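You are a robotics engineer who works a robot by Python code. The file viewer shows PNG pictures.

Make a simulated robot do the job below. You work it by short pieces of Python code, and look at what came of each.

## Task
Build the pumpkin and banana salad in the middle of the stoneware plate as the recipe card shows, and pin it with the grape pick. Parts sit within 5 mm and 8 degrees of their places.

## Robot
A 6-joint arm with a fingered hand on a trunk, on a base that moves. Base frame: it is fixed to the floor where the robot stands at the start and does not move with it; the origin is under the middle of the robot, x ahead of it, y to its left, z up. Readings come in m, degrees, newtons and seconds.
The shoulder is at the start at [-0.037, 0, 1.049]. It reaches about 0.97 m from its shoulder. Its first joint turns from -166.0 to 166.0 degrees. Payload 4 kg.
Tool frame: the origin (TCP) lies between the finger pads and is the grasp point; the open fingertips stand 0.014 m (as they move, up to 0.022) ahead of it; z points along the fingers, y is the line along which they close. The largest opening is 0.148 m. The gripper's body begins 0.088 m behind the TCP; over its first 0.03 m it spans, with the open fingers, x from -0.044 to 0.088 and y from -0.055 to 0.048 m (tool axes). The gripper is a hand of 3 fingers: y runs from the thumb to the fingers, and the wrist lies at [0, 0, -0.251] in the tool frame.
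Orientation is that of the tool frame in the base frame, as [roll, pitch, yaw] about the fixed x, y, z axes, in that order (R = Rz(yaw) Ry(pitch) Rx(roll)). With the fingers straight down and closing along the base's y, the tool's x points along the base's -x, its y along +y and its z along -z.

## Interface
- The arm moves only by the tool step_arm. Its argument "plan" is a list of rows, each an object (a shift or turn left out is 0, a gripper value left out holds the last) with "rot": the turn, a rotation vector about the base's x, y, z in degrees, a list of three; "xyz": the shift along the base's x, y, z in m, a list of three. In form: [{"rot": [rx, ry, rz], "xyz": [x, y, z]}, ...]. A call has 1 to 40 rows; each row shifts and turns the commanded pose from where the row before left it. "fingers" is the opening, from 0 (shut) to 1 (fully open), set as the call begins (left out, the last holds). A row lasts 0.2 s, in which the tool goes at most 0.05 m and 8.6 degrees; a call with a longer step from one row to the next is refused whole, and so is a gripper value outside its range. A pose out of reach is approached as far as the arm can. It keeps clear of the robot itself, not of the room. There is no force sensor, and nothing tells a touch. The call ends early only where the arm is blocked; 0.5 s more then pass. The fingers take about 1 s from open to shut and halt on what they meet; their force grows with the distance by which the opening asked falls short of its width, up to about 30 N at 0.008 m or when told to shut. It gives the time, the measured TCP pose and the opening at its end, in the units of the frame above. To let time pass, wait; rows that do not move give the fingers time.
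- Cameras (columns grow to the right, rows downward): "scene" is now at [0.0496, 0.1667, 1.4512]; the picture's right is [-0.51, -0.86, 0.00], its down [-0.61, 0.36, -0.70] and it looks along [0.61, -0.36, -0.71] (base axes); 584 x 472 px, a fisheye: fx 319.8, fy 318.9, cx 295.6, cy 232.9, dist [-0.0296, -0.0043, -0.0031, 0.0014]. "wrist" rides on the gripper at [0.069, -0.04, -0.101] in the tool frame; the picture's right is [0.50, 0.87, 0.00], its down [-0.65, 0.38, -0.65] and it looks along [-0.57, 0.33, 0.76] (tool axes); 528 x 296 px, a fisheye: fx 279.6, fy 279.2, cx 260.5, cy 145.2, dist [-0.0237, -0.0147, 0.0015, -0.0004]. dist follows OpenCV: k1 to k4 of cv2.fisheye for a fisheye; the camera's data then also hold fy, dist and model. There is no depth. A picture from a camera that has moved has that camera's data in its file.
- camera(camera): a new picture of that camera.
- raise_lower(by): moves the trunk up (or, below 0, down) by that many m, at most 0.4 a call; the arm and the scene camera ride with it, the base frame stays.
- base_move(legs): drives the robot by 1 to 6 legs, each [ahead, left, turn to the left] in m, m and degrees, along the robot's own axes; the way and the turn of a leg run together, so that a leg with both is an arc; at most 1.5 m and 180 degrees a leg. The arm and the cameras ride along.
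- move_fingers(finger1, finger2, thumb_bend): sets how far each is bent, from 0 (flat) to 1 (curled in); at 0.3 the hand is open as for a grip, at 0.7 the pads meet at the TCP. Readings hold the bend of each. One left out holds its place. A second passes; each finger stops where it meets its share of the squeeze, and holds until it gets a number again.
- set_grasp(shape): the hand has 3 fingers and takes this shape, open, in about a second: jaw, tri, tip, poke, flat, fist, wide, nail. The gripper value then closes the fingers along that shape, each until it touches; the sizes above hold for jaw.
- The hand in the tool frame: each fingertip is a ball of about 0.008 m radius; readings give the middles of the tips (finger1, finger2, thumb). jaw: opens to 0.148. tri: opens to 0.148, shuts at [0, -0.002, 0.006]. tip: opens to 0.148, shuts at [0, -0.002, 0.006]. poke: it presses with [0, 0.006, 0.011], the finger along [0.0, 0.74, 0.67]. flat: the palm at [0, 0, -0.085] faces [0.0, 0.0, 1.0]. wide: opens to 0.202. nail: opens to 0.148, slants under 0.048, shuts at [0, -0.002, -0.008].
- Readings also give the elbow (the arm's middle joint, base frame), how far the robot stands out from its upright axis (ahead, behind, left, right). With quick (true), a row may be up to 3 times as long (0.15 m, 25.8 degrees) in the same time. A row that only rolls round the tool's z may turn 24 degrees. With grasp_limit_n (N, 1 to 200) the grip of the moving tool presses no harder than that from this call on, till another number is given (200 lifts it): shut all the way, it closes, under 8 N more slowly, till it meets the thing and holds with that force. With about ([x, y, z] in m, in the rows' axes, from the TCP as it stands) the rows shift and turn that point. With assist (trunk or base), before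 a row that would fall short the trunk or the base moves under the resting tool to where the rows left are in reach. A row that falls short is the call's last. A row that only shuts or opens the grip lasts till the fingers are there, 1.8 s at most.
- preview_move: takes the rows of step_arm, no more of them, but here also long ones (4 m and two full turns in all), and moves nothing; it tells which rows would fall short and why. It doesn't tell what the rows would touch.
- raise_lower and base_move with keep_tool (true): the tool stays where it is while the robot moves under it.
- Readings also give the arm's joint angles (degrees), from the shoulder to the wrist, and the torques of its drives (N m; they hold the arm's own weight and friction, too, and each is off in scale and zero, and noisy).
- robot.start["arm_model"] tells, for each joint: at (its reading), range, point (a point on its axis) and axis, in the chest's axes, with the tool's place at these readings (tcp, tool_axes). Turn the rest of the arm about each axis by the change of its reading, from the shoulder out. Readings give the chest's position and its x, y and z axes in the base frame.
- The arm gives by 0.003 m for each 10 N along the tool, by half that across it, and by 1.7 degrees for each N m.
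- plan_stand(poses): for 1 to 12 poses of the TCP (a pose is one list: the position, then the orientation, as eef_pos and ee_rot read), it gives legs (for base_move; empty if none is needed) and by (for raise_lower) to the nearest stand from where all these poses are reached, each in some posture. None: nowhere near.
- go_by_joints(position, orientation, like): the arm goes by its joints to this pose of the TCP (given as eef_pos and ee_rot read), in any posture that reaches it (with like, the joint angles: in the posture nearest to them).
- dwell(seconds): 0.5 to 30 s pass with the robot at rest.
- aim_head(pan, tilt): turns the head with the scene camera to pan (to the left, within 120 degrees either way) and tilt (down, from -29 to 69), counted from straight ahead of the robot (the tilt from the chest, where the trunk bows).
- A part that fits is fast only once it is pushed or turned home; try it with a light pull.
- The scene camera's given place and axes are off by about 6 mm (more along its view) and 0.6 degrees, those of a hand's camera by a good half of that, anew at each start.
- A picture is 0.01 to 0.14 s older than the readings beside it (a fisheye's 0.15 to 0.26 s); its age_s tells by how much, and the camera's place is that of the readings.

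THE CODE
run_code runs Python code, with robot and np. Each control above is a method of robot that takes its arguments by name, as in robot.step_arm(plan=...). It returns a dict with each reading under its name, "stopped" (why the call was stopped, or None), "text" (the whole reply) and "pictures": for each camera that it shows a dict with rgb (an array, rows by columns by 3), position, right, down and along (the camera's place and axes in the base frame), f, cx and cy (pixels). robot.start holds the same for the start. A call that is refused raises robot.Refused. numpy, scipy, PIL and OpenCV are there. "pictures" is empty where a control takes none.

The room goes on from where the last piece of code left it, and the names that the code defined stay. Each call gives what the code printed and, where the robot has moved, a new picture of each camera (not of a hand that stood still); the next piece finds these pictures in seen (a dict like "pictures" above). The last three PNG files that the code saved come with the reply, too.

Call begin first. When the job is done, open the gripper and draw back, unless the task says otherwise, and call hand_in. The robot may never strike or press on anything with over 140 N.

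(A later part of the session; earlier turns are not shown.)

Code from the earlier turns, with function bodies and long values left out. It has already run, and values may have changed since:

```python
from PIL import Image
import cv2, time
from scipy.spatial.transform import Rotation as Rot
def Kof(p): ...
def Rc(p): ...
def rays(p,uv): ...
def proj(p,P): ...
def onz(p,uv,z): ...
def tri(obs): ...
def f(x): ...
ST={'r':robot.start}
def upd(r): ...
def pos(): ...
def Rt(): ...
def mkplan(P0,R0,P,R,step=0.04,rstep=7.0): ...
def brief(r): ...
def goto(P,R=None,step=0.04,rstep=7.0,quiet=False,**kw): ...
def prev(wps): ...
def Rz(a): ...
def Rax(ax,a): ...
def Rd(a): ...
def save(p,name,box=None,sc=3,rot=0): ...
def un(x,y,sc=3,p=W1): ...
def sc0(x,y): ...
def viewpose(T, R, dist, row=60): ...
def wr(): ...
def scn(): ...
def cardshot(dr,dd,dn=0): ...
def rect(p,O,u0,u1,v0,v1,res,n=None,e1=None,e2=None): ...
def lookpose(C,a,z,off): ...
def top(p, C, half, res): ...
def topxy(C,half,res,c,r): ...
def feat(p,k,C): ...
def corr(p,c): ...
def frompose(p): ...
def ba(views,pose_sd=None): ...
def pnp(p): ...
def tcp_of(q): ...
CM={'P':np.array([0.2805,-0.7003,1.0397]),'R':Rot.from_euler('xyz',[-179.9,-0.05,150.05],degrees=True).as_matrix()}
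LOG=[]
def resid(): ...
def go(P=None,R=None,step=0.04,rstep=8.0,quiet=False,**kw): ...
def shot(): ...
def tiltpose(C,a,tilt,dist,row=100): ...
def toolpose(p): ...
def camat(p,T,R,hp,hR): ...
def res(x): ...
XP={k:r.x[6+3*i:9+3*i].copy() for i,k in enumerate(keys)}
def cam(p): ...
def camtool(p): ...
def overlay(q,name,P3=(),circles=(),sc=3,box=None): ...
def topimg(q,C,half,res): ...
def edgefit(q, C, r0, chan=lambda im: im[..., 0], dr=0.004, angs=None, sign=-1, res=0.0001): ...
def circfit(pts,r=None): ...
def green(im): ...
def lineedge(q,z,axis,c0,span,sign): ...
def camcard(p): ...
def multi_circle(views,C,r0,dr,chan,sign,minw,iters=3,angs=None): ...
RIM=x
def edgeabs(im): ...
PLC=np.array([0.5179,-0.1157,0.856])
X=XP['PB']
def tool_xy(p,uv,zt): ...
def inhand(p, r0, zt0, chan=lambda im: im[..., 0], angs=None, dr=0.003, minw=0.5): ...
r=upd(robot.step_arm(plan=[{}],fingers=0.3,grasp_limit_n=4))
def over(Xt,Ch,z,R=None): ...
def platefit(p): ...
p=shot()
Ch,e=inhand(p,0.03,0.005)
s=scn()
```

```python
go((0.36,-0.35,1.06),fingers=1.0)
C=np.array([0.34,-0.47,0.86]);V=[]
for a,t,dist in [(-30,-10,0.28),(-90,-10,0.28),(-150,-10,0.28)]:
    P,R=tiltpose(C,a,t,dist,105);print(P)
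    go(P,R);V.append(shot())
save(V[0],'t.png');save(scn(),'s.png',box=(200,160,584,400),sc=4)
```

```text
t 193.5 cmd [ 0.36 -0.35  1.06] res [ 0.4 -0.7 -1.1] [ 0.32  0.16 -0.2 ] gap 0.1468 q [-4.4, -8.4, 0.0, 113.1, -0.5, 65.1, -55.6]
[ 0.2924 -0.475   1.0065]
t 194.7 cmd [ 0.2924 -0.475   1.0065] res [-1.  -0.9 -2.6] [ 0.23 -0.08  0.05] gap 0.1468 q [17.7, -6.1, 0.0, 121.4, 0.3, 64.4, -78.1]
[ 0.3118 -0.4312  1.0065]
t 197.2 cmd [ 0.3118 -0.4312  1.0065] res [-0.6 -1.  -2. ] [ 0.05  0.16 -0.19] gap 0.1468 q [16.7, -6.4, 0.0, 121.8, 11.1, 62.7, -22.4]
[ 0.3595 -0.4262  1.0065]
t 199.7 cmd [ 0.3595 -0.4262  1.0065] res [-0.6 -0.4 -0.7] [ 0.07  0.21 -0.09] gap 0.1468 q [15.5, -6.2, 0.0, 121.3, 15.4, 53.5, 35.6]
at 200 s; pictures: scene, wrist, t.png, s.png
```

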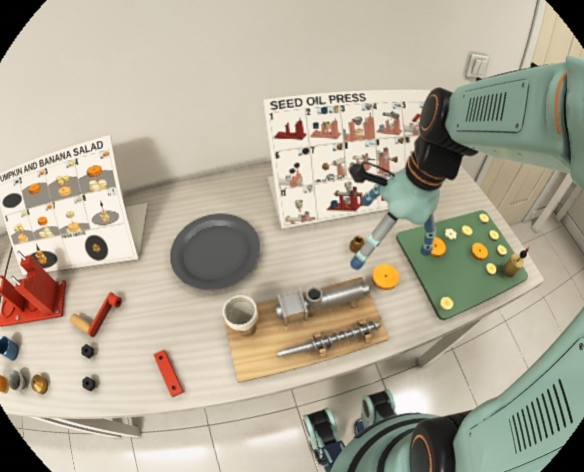

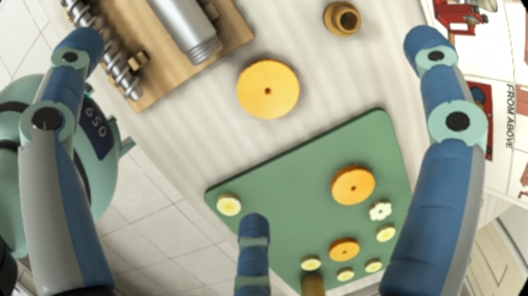

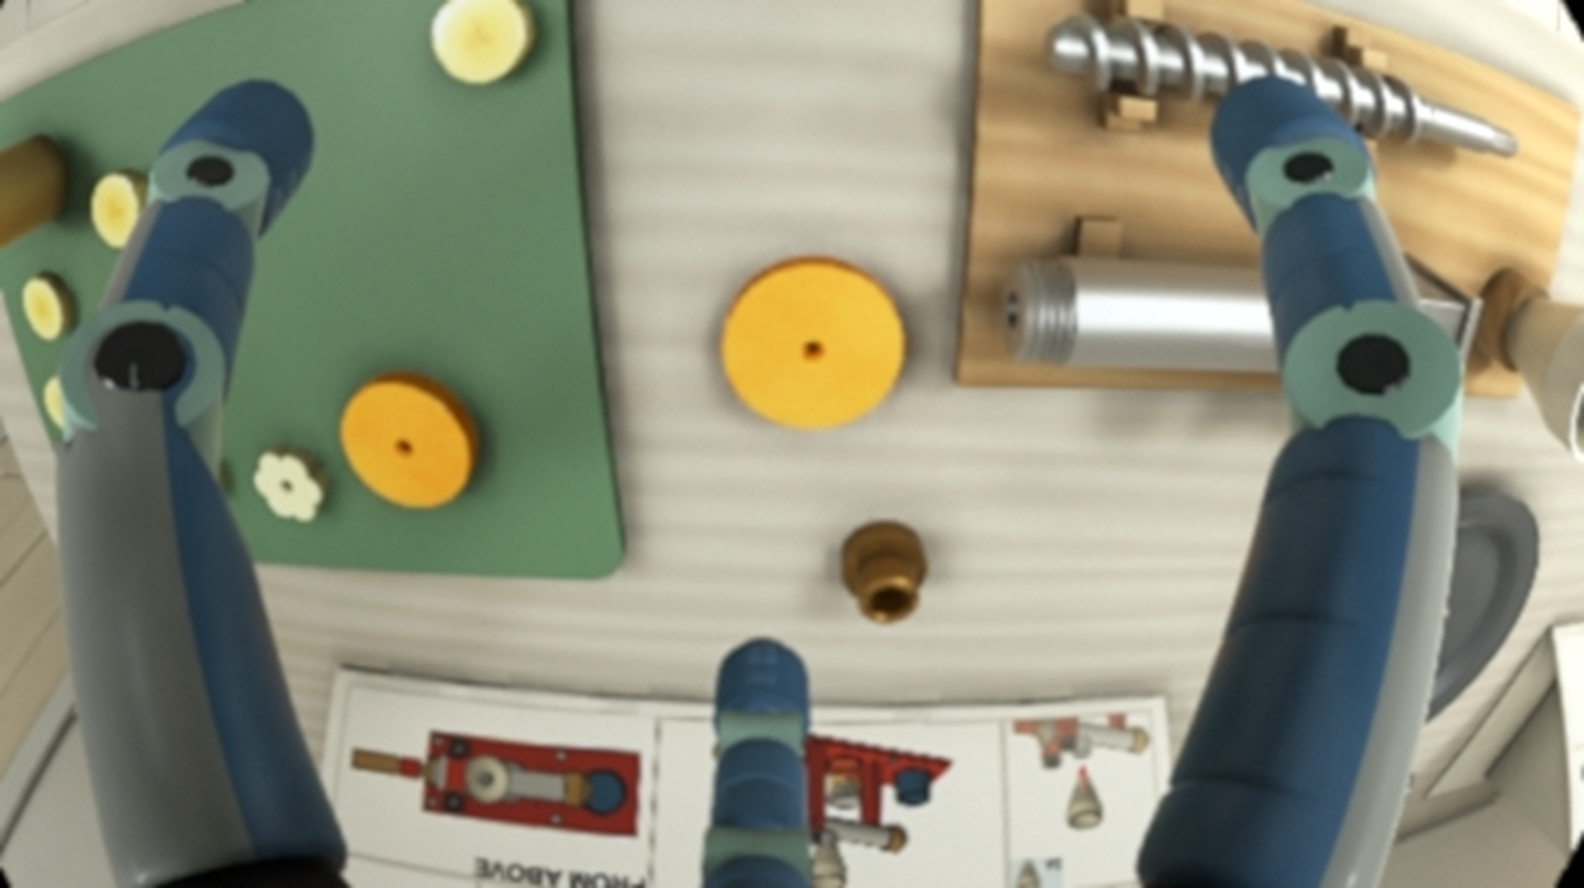

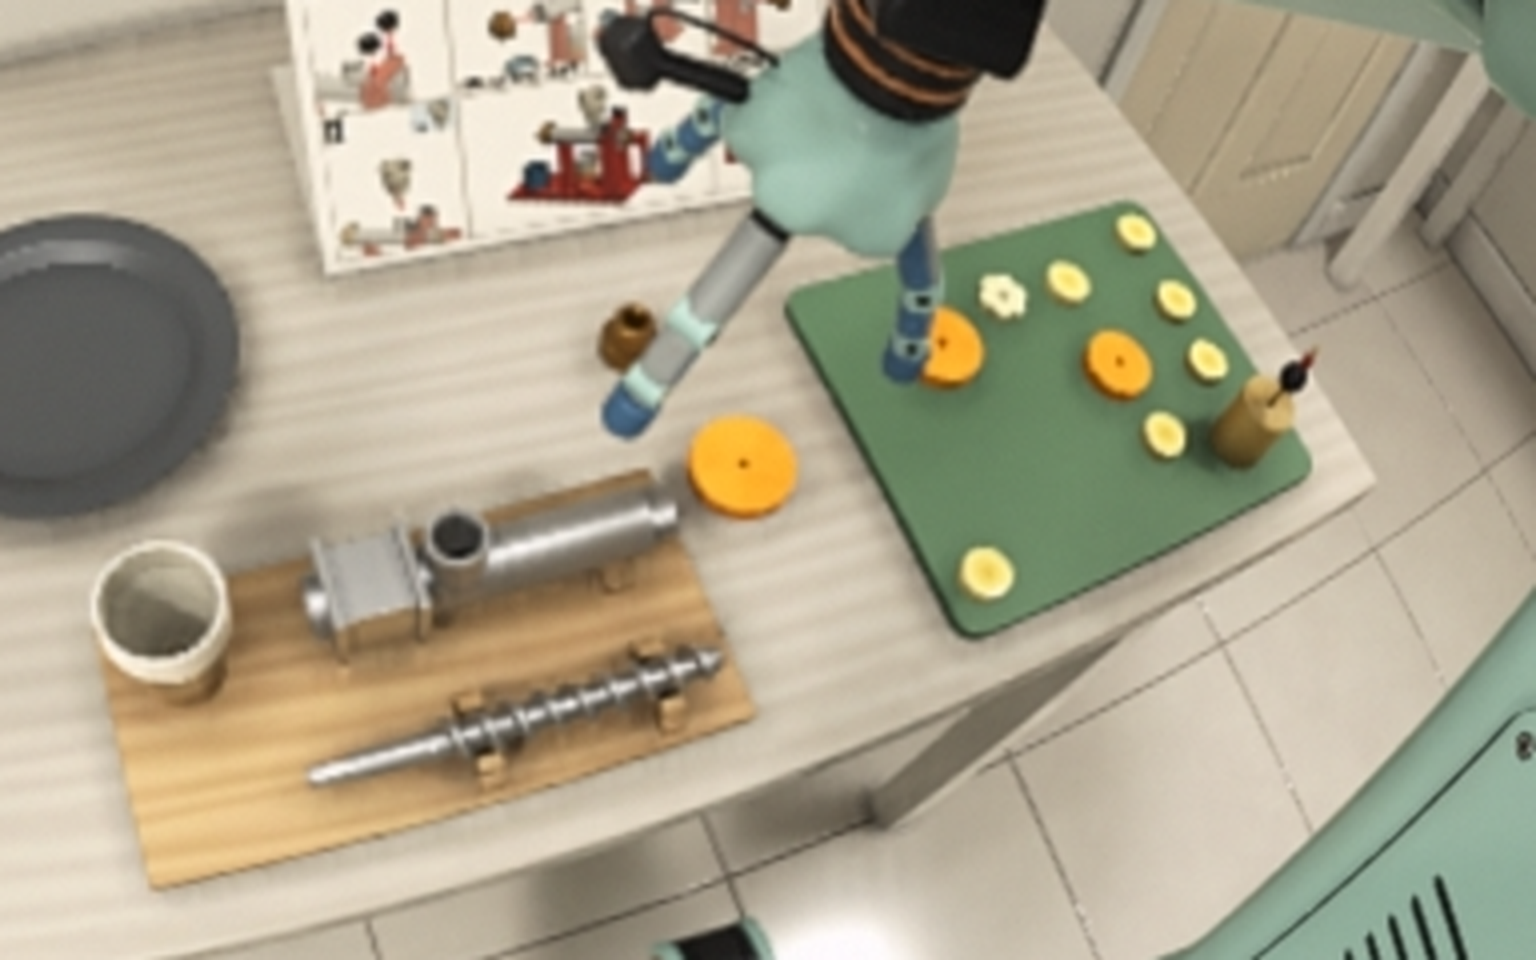

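```python
Q=[cam(p) for p in V]
X=onz(Q[0],(813/3,348/3),0.862)[0]
x,e,n=multi_circle(Q,X,0.03,0.004,lambda im:im[...,0]-im[...,2],-1,1,3);print(x,e,n)
o=[(q,feat(q,'PB',x[:3])[0]) for q in Q];print(tri(o))
XP['PB']=tri(o)[0]
go((0.36,-0.35,1.08),Rd(-30))
print(seen['scene']['position'])
# tool z pointing left and down, side-on to the head camera
Rs=Rax([1,0,0],60)@Rd(-90)
prev([((0.36,-0.25,1.2),Rd(-90)),((0.30,-0.20,1.33),Rs)])
```

```text
[ 0.3522 -0.4613  0.8597  0.0305] 0.0003060552291902271 216
(array([ 0.3517, -0.4612,  0.8611]), [0.0003, 0.0005, 0.0003])
t 203.7 cmd [ 0.36 -0.35  1.08] res [-0.4  0.5 -1.1] [0.06 0.31 0.1 ] gap 0.1468 q [-4.7, -9.2, 0.0, 110.7, -0.8, 68.5, -55.4]
[ 0.0718 -0.1867  1.4417]
every row is in reach
fingertips at the last pose, as now bent (base frame): [[0.341, -0.16, 1.388], [0.341, -0.231, 1.265], [0.218, -0.195, 1.327]]
at 204 s; pictures: scene, wrist
```

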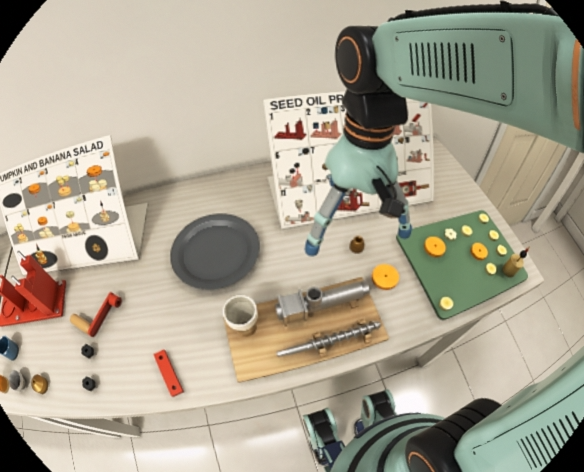

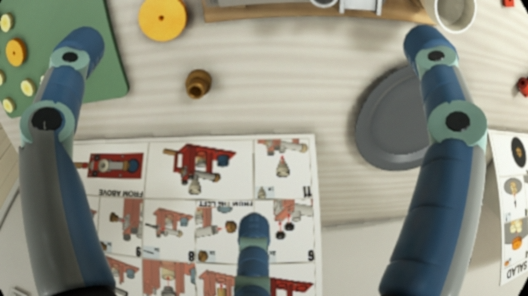

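```python
vd=np.array([0.19,0,-0.08]);vd/=np.linalg.norm(vd)
zt=np.array([0,1.,0]);xt=-vd;Rs=np.array([xt,np.cross(zt,xt),zt]).T
Ps=np.array([0.265,-0.19,1.36])
prev([((0.38,-0.25,1.25),Rd(0)),(Ps,Rs)])
go((0.38,-0.25,1.25),Rd(0),fingers=0.4)
go(Ps,Rs)
upd(robot.aim_head(pan=0,tilt=25))
FV={}
for shape,o in [('tri',0.4),('tri',0.2),('nail',0.4),('nail',0.2)]:
    upd(robot.set_grasp(shape=shape));upd(robot.step_arm(plan=[{}],fingers=o));upd(robot.dwell(seconds=0.5));s=dict(scn());s['tips']=np.array(ST['r']['fingertips']);FV[shape,o]=s
ims=[]
for k,s in FV.items():
    T=pos()+s['tips']@Rt().T;u,v=proj(s,pos())[0]
    ims.append(np.array(overlay(s,None,[pos()],[(t,0.008,'v') for t in T],sc=4,box=(int(u)-50,int(v)-70,int(u)+150,int(v)+110))))
Image.fromarray(np.vstack([np.hstack(ims[:2]),np.hstack(ims[2:])])).save('b.png')
```

```text
every row is in reach
fingertips at the last pose, as now bent (base frame): [[0.215, -0.185, 1.425], [0.346, -0.185, 1.37], [0.233, -0.185, 1.284]]
t 205.1 cmd [ 0.38 -0.25  1.25] res [-0.4 -1.5 -1. ] [-0.4  0.4  0.2] gap 0.0726 q [-22.2, -3.1, 0.0, 75.7, -4.1, 98.2, -69.1]
t 208.1 cmd [ 0.265 -0.19   1.36 ] res [-0.9 -0.3 -0.5] [ 0.37  0.07 -0.16] gap 0.0584 q [16.2, -23.7, 0.0, 120.7, 88.2, 106.3, -84.6]
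at 225 s; pictures: scene, wrist, b.png
```

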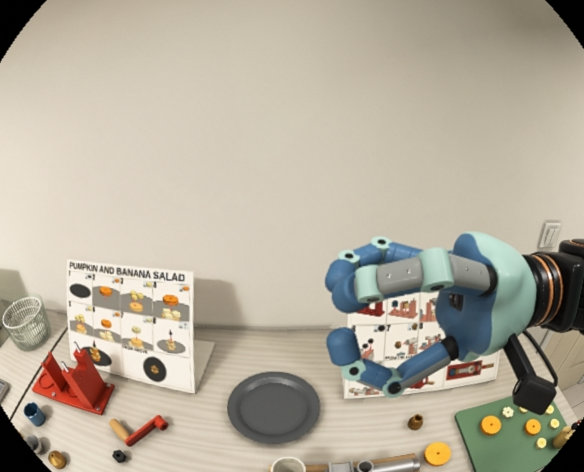

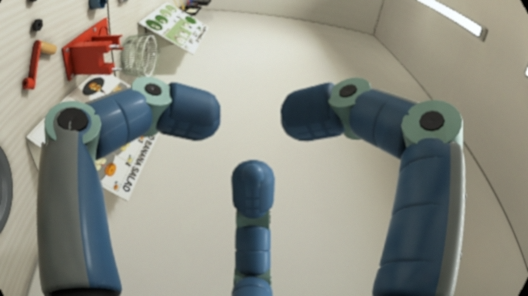

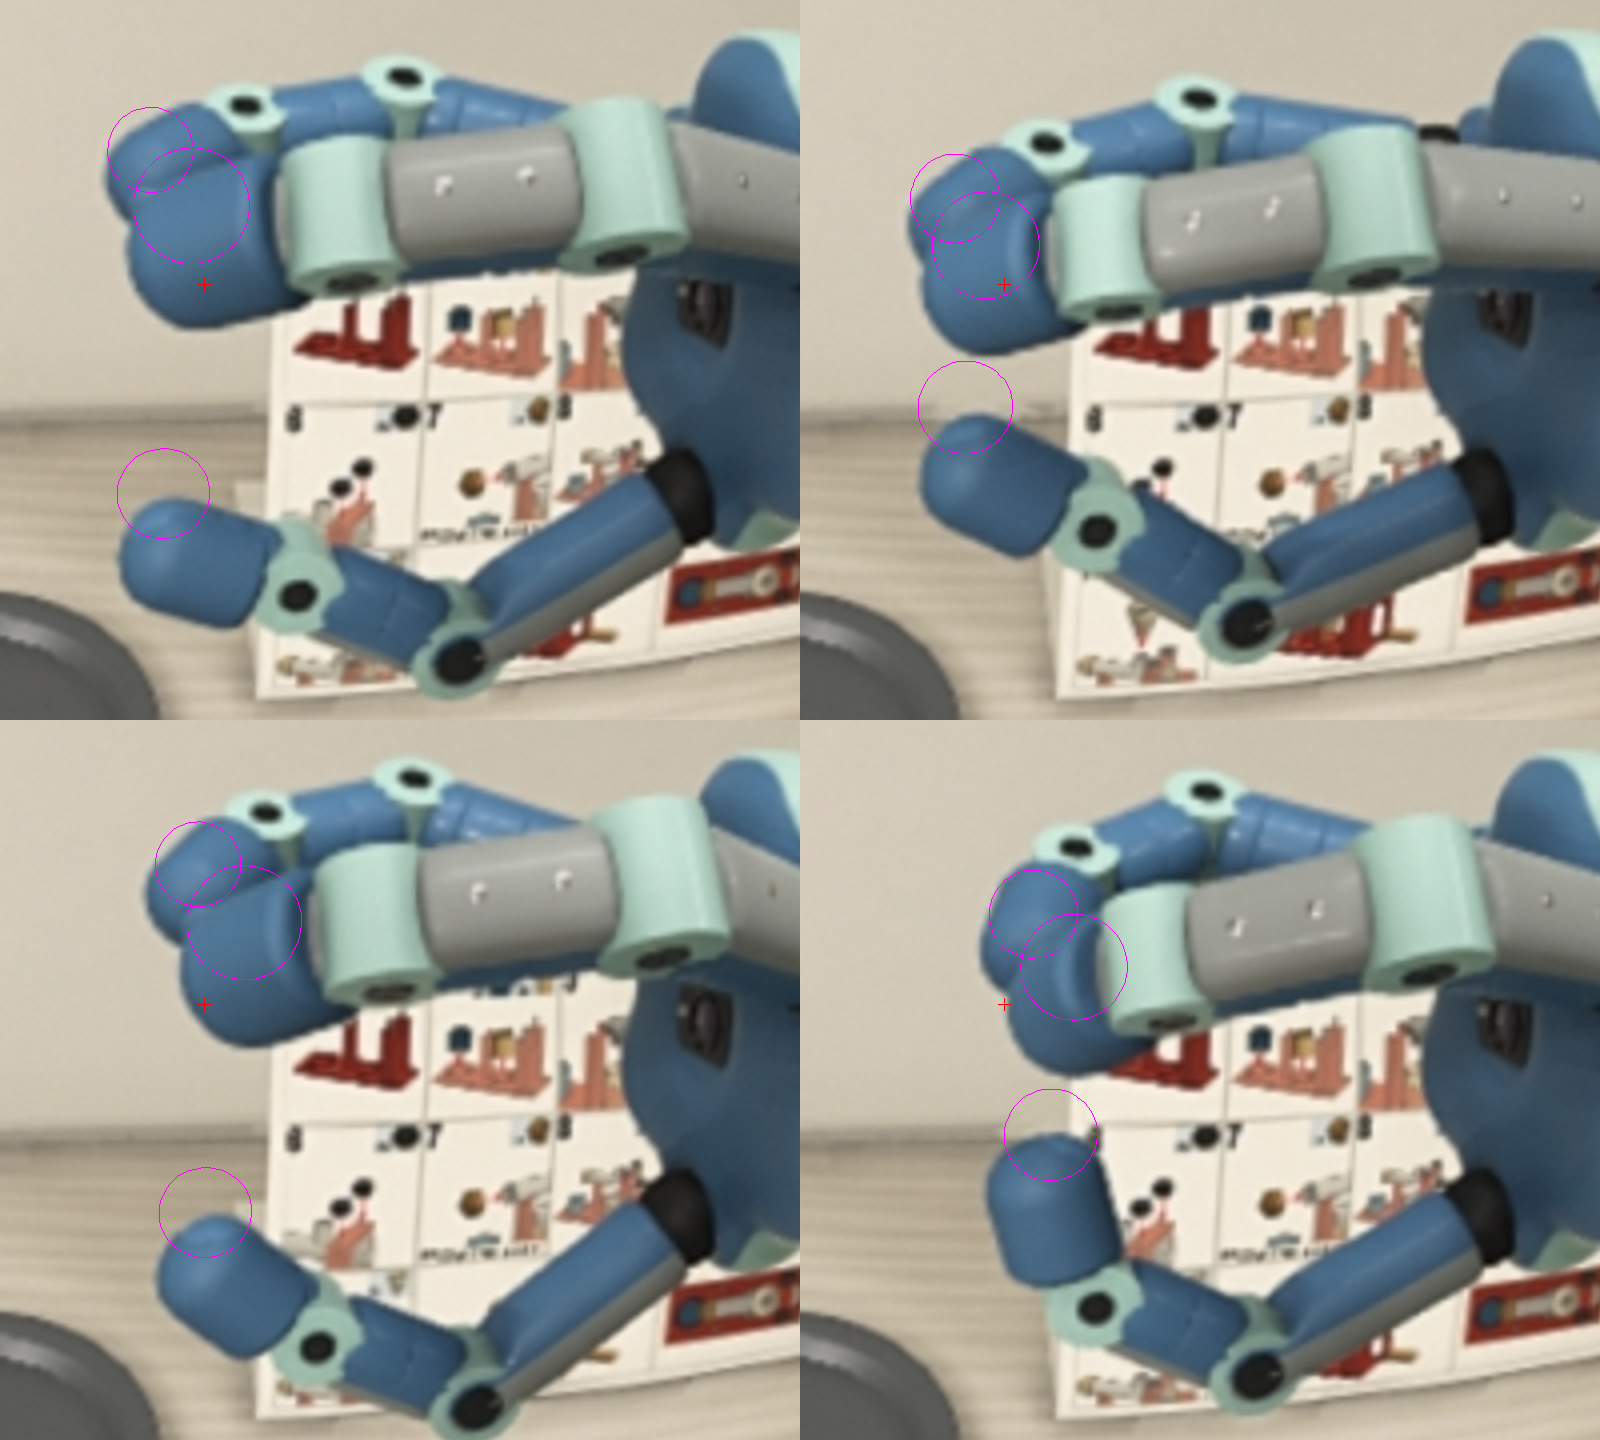

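```python
upd(robot.set_grasp(shape='tri'))
go((0.38,-0.28,1.25),Rd(0),fingers=0.48)
upd(robot.aim_head(pan=-15,tilt=52))
X=XP['PB']
go((X[0],X[1],1.02));go((X[0],X[1],0.89),step=0.025)
OR=lambda im:im[...,0]-im[...,2]
p=shot();C,e=inhand(p,0.03,0.89-0.8605,OR);print(C,e,'top',0.89-C[2])
d=CM['R']@np.array([C[0],C[1],0]);print(d)
go((X[0]+d[0],X[1]+d[1],0.872),step=0.008)
def descend(zs,r0,ztop,chan,thr=2.0):
    t0=None
    for z in zs:
        go((CM['P'][0],CM['P'][1],z),step=0.008,quiet=True);p=shot()
        C,e=inhand(p,r0,z-ztop,chan);tq=ST['r']['joint torques']
        print(round(z,4),(C*1000).round(2),round(e*1000,2),'top z',round(z-C[2],4),'tips z',(p['tips'][:,2]*1000).round(1),'gap',ST['r']['finger_gap'],tq[1],tq[3])
        if t0 is None: t0=tq[1]
        if tq[1]-t0>thr: break
    return p
p=descend([0.871,0.869,0.867,0.866,0.865,0.864,0.863],0.03,0.8605,OR,3.0)
save(p,'t.png')
```

```text
t 229.0 cmd [ 0.38 -0.28  1.25] res [-0.2 -1.6 -1.3] [-0.2  0.4  0. ] gap 0.0709 q [-17.3, -4.5, 0.0, 77.3, -3.1, 97.8, -73.5]
t 232.4 cmd [ 0.3517 -0.4612  1.02  ] res [-0.7 -0.  -1.9] [ 0.2  0.1 -0. ] gap 0.0709 q [14.7, -5.6, 0.0, 117.6, 3.3, 58.3, -106.4]
t 234.1 cmd [ 0.3517 -0.4612  0.89  ] res [-1.8 -0.5 -0.9] [ 0.1  0.1 -0. ] gap 0.0709 q [13.5, 6.8, 0.0, 127.0, 4.1, 36.4, -106.8]
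[-0.0008  0.0001  0.0289] 6.634380065559213e-05 top 0.8610953913332265
[0.0008 0.0001 0.    ]
t 235.5 cmd [ 0.3525 -0.4611  0.872 ] res [ 0.2 -0.5 -0.7] [ 0.   0.1 -0.1] gap 0.0709 q [13.5, 9.2, 0.0, 127.4, 4.4, 33.5, -107.1]
0.871 [-0.07  0.38 10.25] 0.09 top z 0.8607 tips z [5.7 6.5 6.2] gap 0.0709 -19.03 -3.31
0.869 [-0.07  0.37  8.23] 0.11 top z 0.8608 tips z [5.7 6.5 6.2] gap 0.0709 -18.84 -3.5
0.867 [-0.12  0.38  6.24] 0.09 top z 0.8608 tips z [5.7 6.5 6.2] gap 0.0709 -19.07 -3.13
0.866 [-0.1   0.37  5.4 ] 0.09 top z 0.8606 tips z [5.7 6.5 6.2] gap 0.0709 -18.57 -3.21
0.865 [-0.07  0.42  5.26] 0.08 top z 0.8597 tips z [5.7 5.4 6.2] gap 0.071 -17.57 -2.97
0.864 [0.04 0.42 4.98] 0.09 top z 0.859 tips z [6.2 5.9 6.2] gap 0.071 -15.76 -2.56
at 241 s; pictures: scene, wrist, t.png
```

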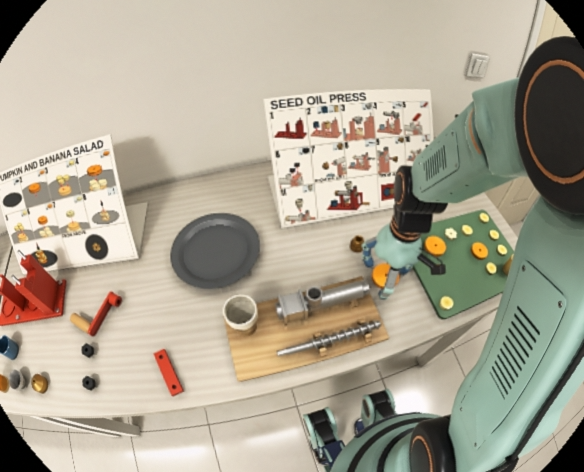

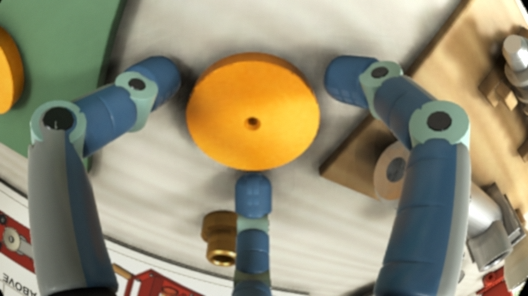

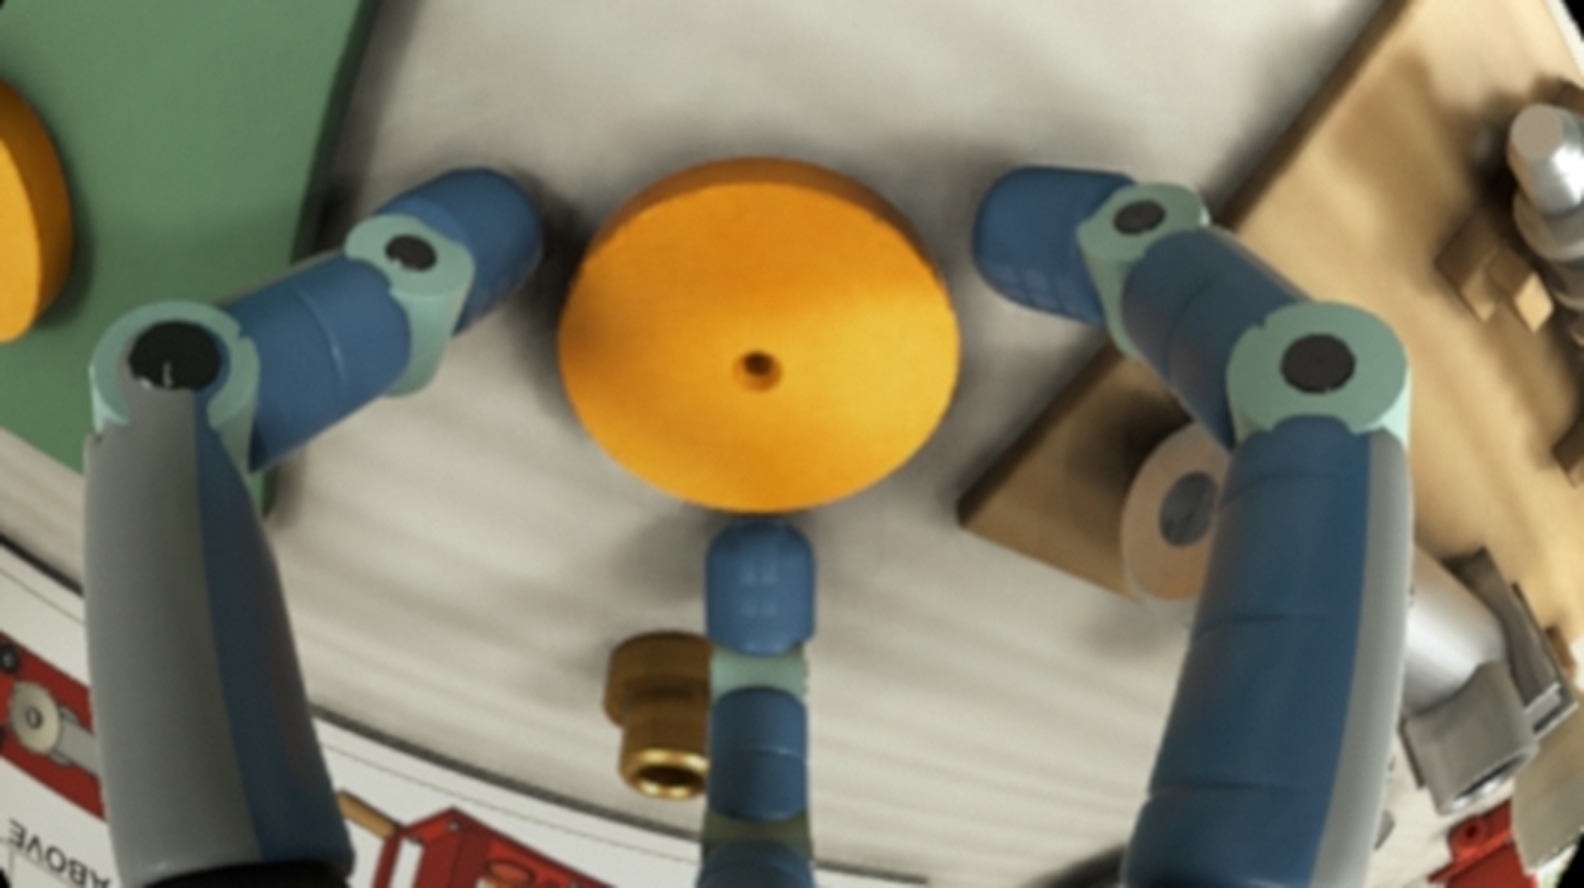

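```python
def bottomfit(p,C,r0,chan):
    qt=camtool(p);best=[]
    ang=np.radians(np.arange(-30-25,-30+26,5));zs=np.arange(0.004,0.02,0.0001)
    X=np.stack([C[0]+r0*np.cos(ang)[:,None]+0*zs,C[1]+r0*np.sin(ang)[:,None]+0*zs,C[2]+0*ang[:,None]+zs],-1)
    uv=proj(qt,X.reshape(-1,3)).reshape(len(ang),len(zs),2).astype(np.float32)
    im=cv2.remap(p['rgb'].astype(np.float32),uv[...,0],uv[...,1],cv2.INTER_CUBIC)
    g=chan(im).mean(0);d=-np.gradient(cv2.GaussianBlur(g[None],(0,1),sigmaX=4,sigmaY=0.01)[0]);d[:25]=0
    return zs[d.argmax()]
C,e=inhand(p,0.03,0.005,OR);print('thickness',bottomfit(p,C,0.03,OR))
go((CM['P'][0],CM['P'][1],0.8652))
def state(tag,r0=0.03,zt=0.005,chan=OR,angs=None):
    p=shot();C,e=inhand(p,r0,zt,chan,angs=angs);t=p['tips'];tq=ST['r']['joint torques']
    print(tag,'t',ST['r']['clock'],'C',(C*1000).round(2),round(e*1000,2),'gap',ST['r']['finger_gap'],'r',(np.hypot(t[:,0],t[:,1])*1000).round(1),'z',(t[:,2]*1000).round(1),tq[1],tq[3]);return p,C
for F in [1,2,4]:
    upd(robot.step_arm(plan=[{}],fingers=0.0,grasp_limit_n=F));p,C=state('F%g'%F)
save(p,'t.png')
```

```text
thickness 0.009400000000000014
t 241.8 cmd [ 0.3525 -0.4611  0.8652] res [0.1 0.9 0.5] [ 0.2 -0.  -0.1] gap 0.0705 q [13.5, 10.0, 0.0, 127.6, 4.7, 32.6, -107.4]
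F1 t 243.6 C [-0.48  2.49  5.25] 0.1 gap 0.0554 r [36.4 36.5 34.5] z [5.8 5.8 6.2] -17.07 -3.18
F2 t 244.7 C [-0.63  2.83  5.12] 0.08 gap 0.0537 r [36.4 36.5 32.8] z [5.8 5.8 6.5] -17.5 -3.39
F4 t 245.9 C [-0.5   2.73  5.06] 0.07 gap 0.053 r [35.7 36.2 32.8] z [6.  5.9 6.5] -17.1 -3.14
at 246 s; pictures: scene, wrist, t.png
```

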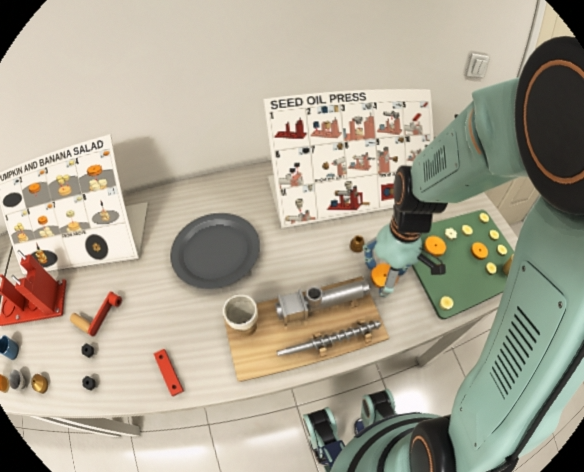

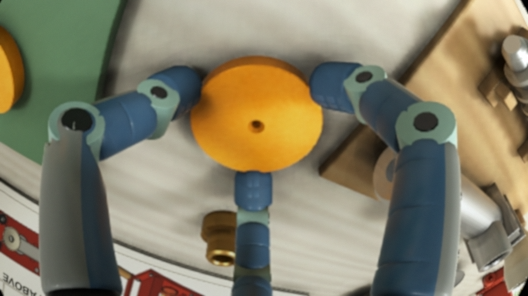

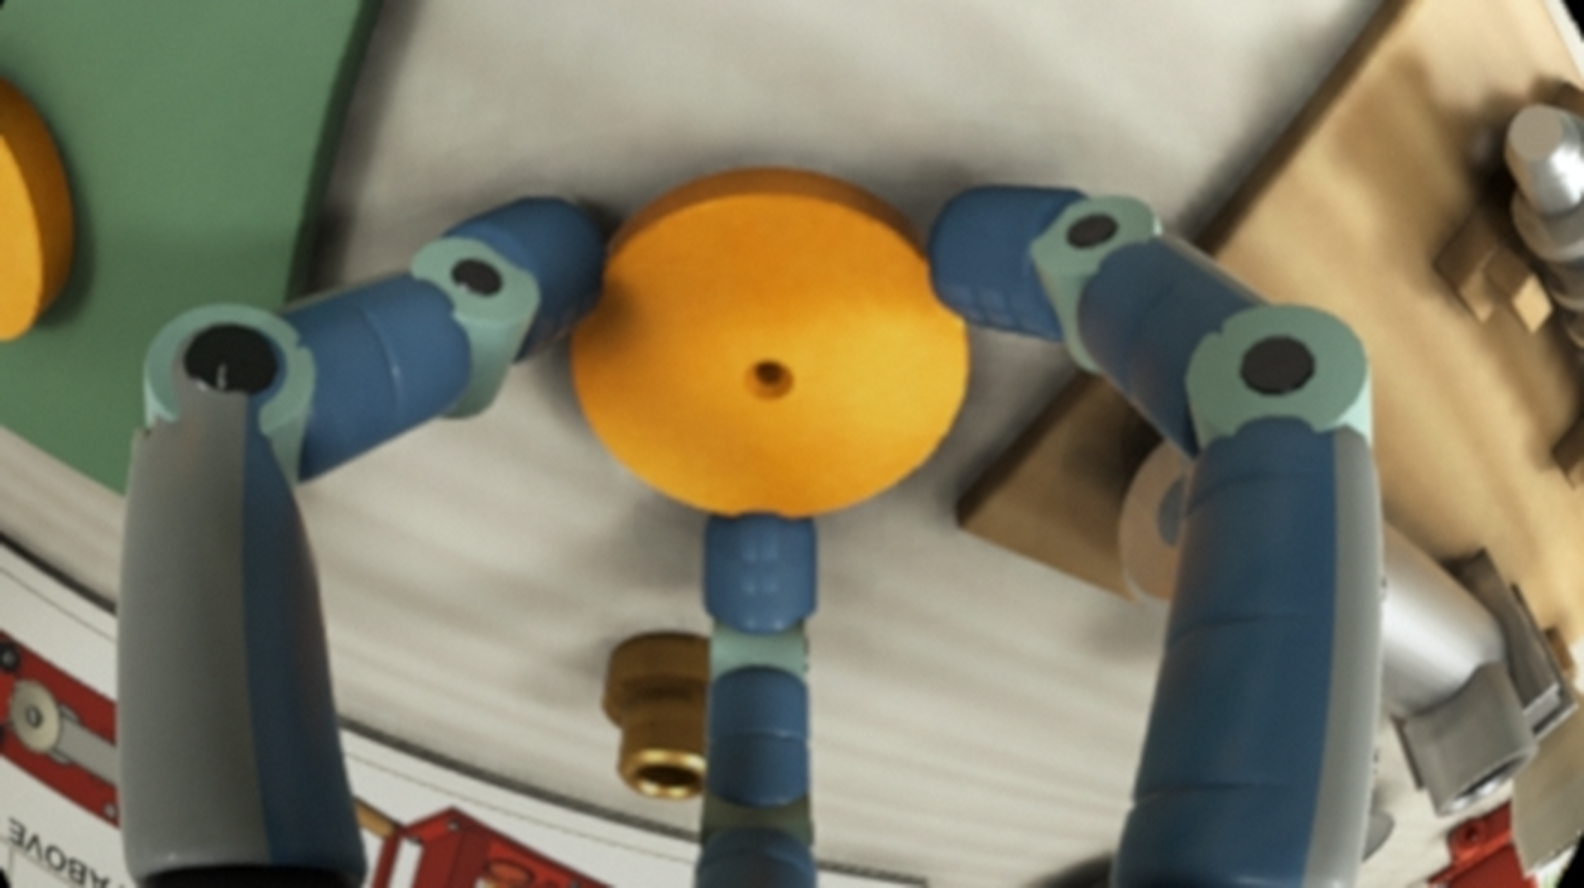

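```python
go(CM['P']+[0,0,0.007],step=0.004)
for i in range(4):
    p,C=state('rest');robot.dwell(seconds=2)
for i in range(3):
    upd(robot.step_arm(plan=[{'xyz':[-0.015,0,0]},{'xyz':[0.015,0,0]}]*2));p,C=state('shake')
save(p,'t.png')
```

```text
t 246.5 cmd [ 0.3525 -0.4611  0.8722] res [-0.3 -0.2 -1.9] [ 0.   0.1 -0.1] gap 0.0526 q [13.4, 9.2, 0.0, 127.5, 4.4, 33.3, -107.1]
rest t 247.0 C [-0.5   2.74  5.08] 0.13 gap 0.0526 r [35.7 36.2 32.8] z [6.  5.9 6.5] -18.82 -3.05
rest t 249.5 C [-0.5   2.75  5.08] 0.12 gap 0.0526 r [35.7 36.2 32.8] z [6.  5.9 6.5] -19.29 -3.36
rest t 252.0 C [-0.54  2.75  5.13] 0.11 gap 0.0526 r [35.7 36.2 32.8] z [6.  5.9 6.5] -19.1 -3.24
rest t 254.6 C [-0.51  2.74  5.09] 0.11 gap 0.0526 r [35.7 36.2 32.8] z [6.  5.9 6.5] -19.0 -3.63
shake t 258.3 C [-0.56  2.76  5.15] 0.13 gap 0.0526 r [35.7 36.2 32.8] z [6.  5.9 6.5] -19.5 -3.28
shake t 260.0 C [-0.54  2.74  5.13] 0.11 gap 0.0526 r [35.7 36.2 32.8] z [6.  5.9 6.5] -19.57 -3.29
shake t 261.7 C [-0.56  2.77  5.14] 0.1 gap 0.0526 r [35.7 36.2 32.8] z [6.  5.9 6.5] -19.08 -3.2
at 262 s; pictures: scene, wrist, t.png
```

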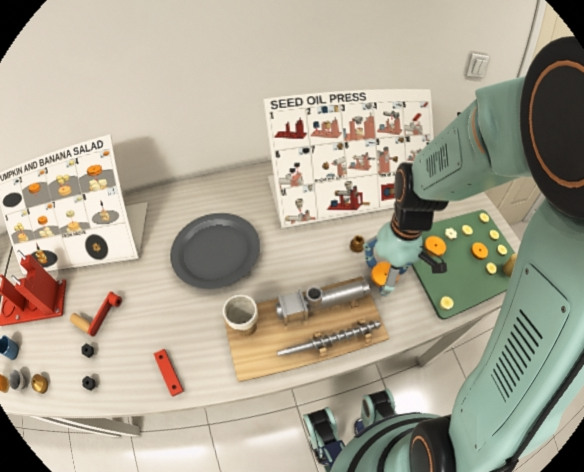

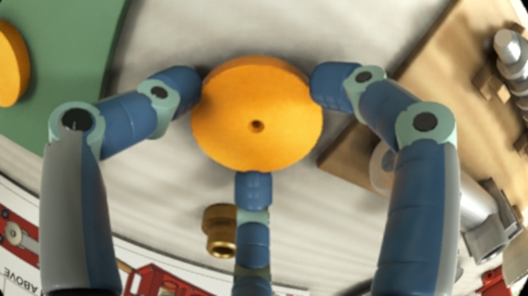

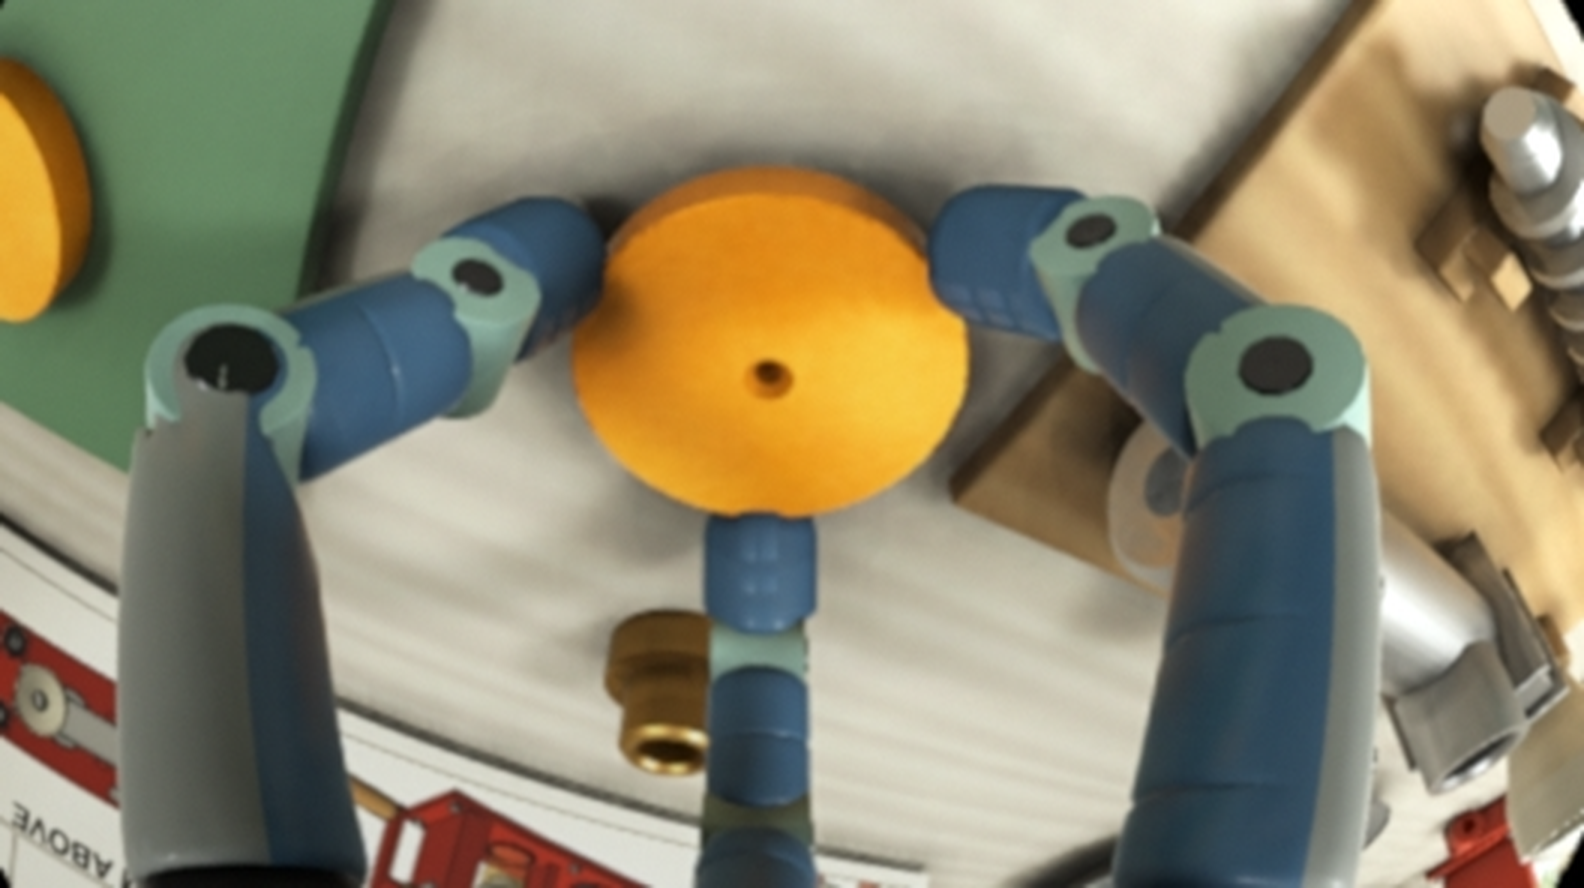

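```python
def glide(P=None,R=None,vmax=0.016,rmax=4.0,quiet=True,**kw):
    R=CM['R'] if R is None else R; P=CM['P'] if P is None else np.array(P,float)
    dp=P-CM['P'];rv=np.degrees(Rot.from_matrix(R@CM['R'].T).as_rotvec())
    need=max(np.linalg.norm(dp)/vmax,np.linalg.norm(rv)/rmax,1e-6)
    if need<=0.3: w=np.array([1.])
    elif need<=1.2: w=np.array([.3,.6,.3])
    else: w=np.array([.2,.5,.8]+[1.]*int(np.ceil(max(need-3,0)))+[.8,.5,.2])
    w=w/w.sum()
    pl=[{'xyz':(dp*a).tolist(),'rot':(rv*a).tolist()} for a in w]
    assert len(pl)<=40,len(pl)
    r=upd(robot.step_arm(plan=pl,**kw))
    if r['stopped']:
        print('STOPPED',r['text']);CM['P'],CM['R']=pos(),Rt();raise RuntimeError('stopped')
    CM['P'],CM['R']=P.copy(),R.copy()
    a,b=resid();LOG.append((P.copy(),a,b))
    if not quiet: print('t',r['clock'],'cmd',P.round(4),'res',a.round(1),b.round(2),'gap',r['finger_gap'])
    return r
def carry(wps,r0,zt,chan,gmin,angs=None):
    for w in wps:
        P,R=w if len(w)==2 else (w,None)
        glide(P,R);p,C=state(str(np.round(P,3)),r0,zt,chan,angs)
        if ST['r']['finger_gap']<gmin: raise RuntimeError('lost')
    return p,C
p,C=carry([(0.3525,-0.4611,0.925),(0.45,-0.42,0.925),(0.455,-0.25,0.925),tuple(over(PLC,C,0.915))],0.03,0.005,OR,0.047)
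print(platefit(p))
```

```text
[ 0.352 -0.461  0.925] t 264.0 C [-0.79  2.88  5.58] 0.12 gap 0.0526 r [35.7 36.2 32.8] z [6.  5.9 6.5] -16.95 -4.12
[ 0.45  -0.42   0.925] t 266.7 C [-0.73  2.8   5.52] 0.12 gap 0.0528 r [35.7 36.2 32.8] z [6.  5.9 6.5] -23.31 -4.35
[ 0.455 -0.25   0.925] t 270.5 C [-0.54  2.82  5.19] 0.13 gap 0.0528 r [35.7 36.2 32.8] z [6.  5.9 6.5] -24.36 -4.13
[ 0.517 -0.118  0.915] t 273.8 C [-0.46  2.65  4.89] 0.12 gap 0.0528 r [35.7 36.2 32.8] z [6.  5.9 6.5] -31.46 -4.95
(array([ 0.5181, -0.1156,  0.0949]), np.float64(9.203701201621756e-05))
at 274 s; pictures: scene, wrist
```

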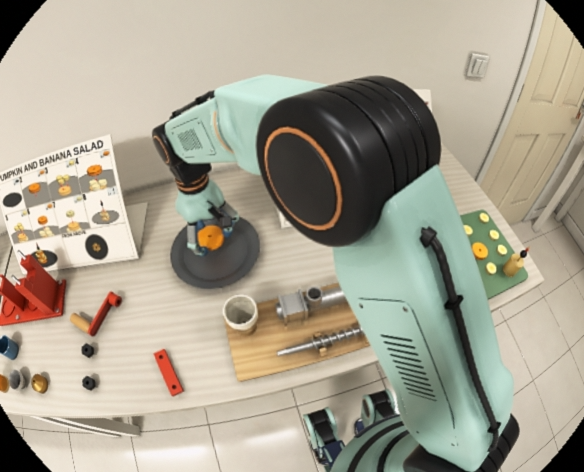

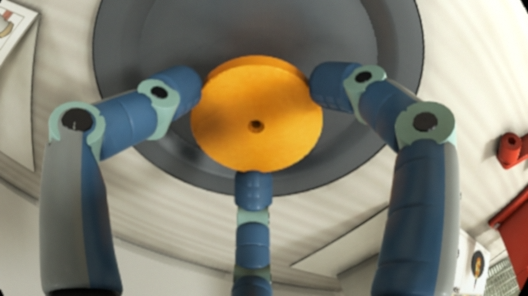

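```python
Ch=np.array([-0.0005,0.0027,0.005])
glide(over(PLC,Ch,0.880),vmax=0.01)
p,C=state('a');print(platefit(p),resid())
def lower(zs,r0,zt,chan,thr,angs=None):
    t0=None
    for z in zs:
        glide((CM['P'][0],CM['P'][1],z),vmax=0.008);p,C=state(str(round(z,4)),r0,zt,chan,angs);tq=ST['r']['joint torques']
        t0=tq[1] if t0 is None else min(t0,tq[1])
        if tq[1]-t0>thr: break
    return p,C
p,C=lower([0.875,0.873,0.872,0.871,0.870,0.869],0.03,0.005,OR,1.2)
print(platefit(p))
```

```text
a t 276.0 C [-0.46  2.63  4.83] 0.09 gap 0.0528 r [35.7 36.2 32.8] z [6.  5.9 6.5] -31.39 -4.65
(array([ 0.518 , -0.1153,  0.095 ]), np.float64(0.0001699537941580176)) (array([-0.2,  0.2, -1.2]), array([-0. ,  0. , -0.1]))
0.875 t 277.5 C [-0.41  2.62  4.79] 0.1 gap 0.0528 r [35.7 36.2 32.8] z [6.  5.9 6.5] -31.48 -4.73
0.873 t 278.6 C [-0.44  2.63  4.82] 0.09 gap 0.0528 r [35.7 36.2 32.8] z [6.  5.9 6.5] -31.9 -4.73
0.872 t 279.6 C [-0.41  2.61  4.77] 0.09 gap 0.0528 r [35.7 36.2 32.8] z [6.  5.9 6.5] -31.82 -4.76
0.871 t 280.6 C [-0.55  2.66  4.85] 0.08 gap 0.0528 r [35.7 36.2 32.8] z [6.  5.9 6.5] -29.47 -4.11
(array([ 0.5182, -0.1154,  0.0959]), np.float64(0.00016137348780487226))
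at 281 s; pictures: scene, wrist
```

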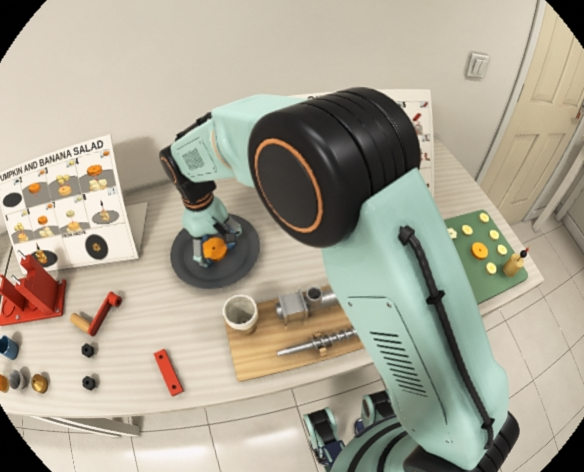

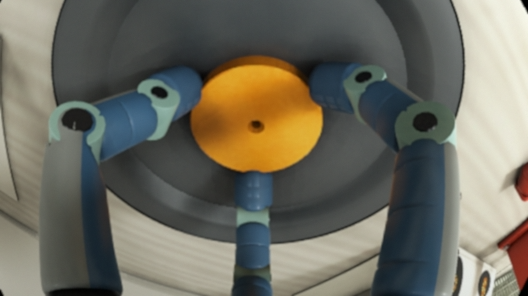

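```python
glide(CM['P']+[0,0,0.0008])
upd(robot.step_arm(plan=[{}],fingers=0.48));p,C=state('open')
glide(CM['P']+[0,0,0.04],vmax=0.01)
def survey(C,poses):
    out=[]
    for a,t,dist in poses:
        P,R=tiltpose(np.array(C),a,t,dist,100);go(P,R,quiet=True);out.append(shot())
    return out
upd(robot.step_arm(plan=[{}],fingers=0.8))
V=survey(PLC+[0,0,0.01],[(20,-12,0.22),(-40,-12,0.22),(-100,-12,0.22)])
Q=[cam(p) for p in V]
x,e,n=multi_circle(Q,PLC+[0,0,0.01],0.03,0.004,OR,-1,1,3);print(x,e,n)
for p,q in zip(V,Q):
    a=circfit(edgefit(q,[x[0],x[1],0.8665],0.03,OR,0.002)[0])[0];b=platefit(p)[0];print(a,b[:2],(a[:2]-b[:2])*1000)
```

```text
open t 282.6 C [-0.69  2.56  5.04] 0.09 gap 0.0725 r [45.3 46.4 44.3] z [5.9 5.9 5.9] -30.85 -4.56
[ 0.5178 -0.1156  0.8658  0.0304] 0.0003532383042448486 216
[ 0.5177 -0.1159  0.0302] [ 0.5183 -0.1155] [-0.5922 -0.4644]
[ 0.517  -0.1151  0.0302] [ 0.5177 -0.1151] [-0.6609  0.036 ]
[ 0.5183 -0.1162  0.0303] [ 0.519  -0.1171] [-0.6402  0.972 ]
at 292 s; pictures: scene, wrist
```

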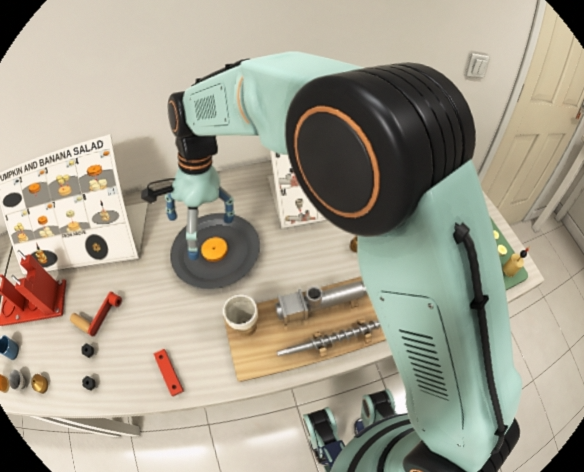

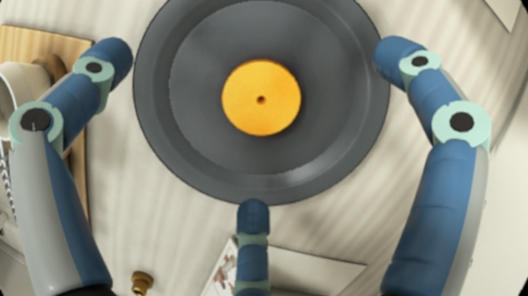

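```python
SC=np.array([0.5177,-0.1157])
def to_board(X,a,op,z=1.0):
    go((0.46,-0.2,max(z,CM['P'][2])),Rd(a),quiet=True,fingers=op)
    go((0.40,-0.45,z+0.02),quiet=True)
    go((X[0],X[1],z+0.02),quiet=True)
BR=lambda im:im[...,0]
X=XP['b1'];to_board(X,-15,0.3)
glide((X[0],X[1],0.90),vmax=0.025)
p=shot();C,e=inhand(p,0.0149,0.90-X[2],BR);print(C,e,'top',0.90-C[2])
C,e=inhand(p,0.0149,0.90-X[2],BR);
d=CM['R']@np.array([C[0],C[1],0]);print(d)
save(p,'t.png')
```

```text
[-0.0013  0.0022  0.0301] 0.00021776282734247473 top 0.8698826455355182
[0.0019 0.0018 0.    ]
at 301 s; pictures: scene, wrist, t.png
```

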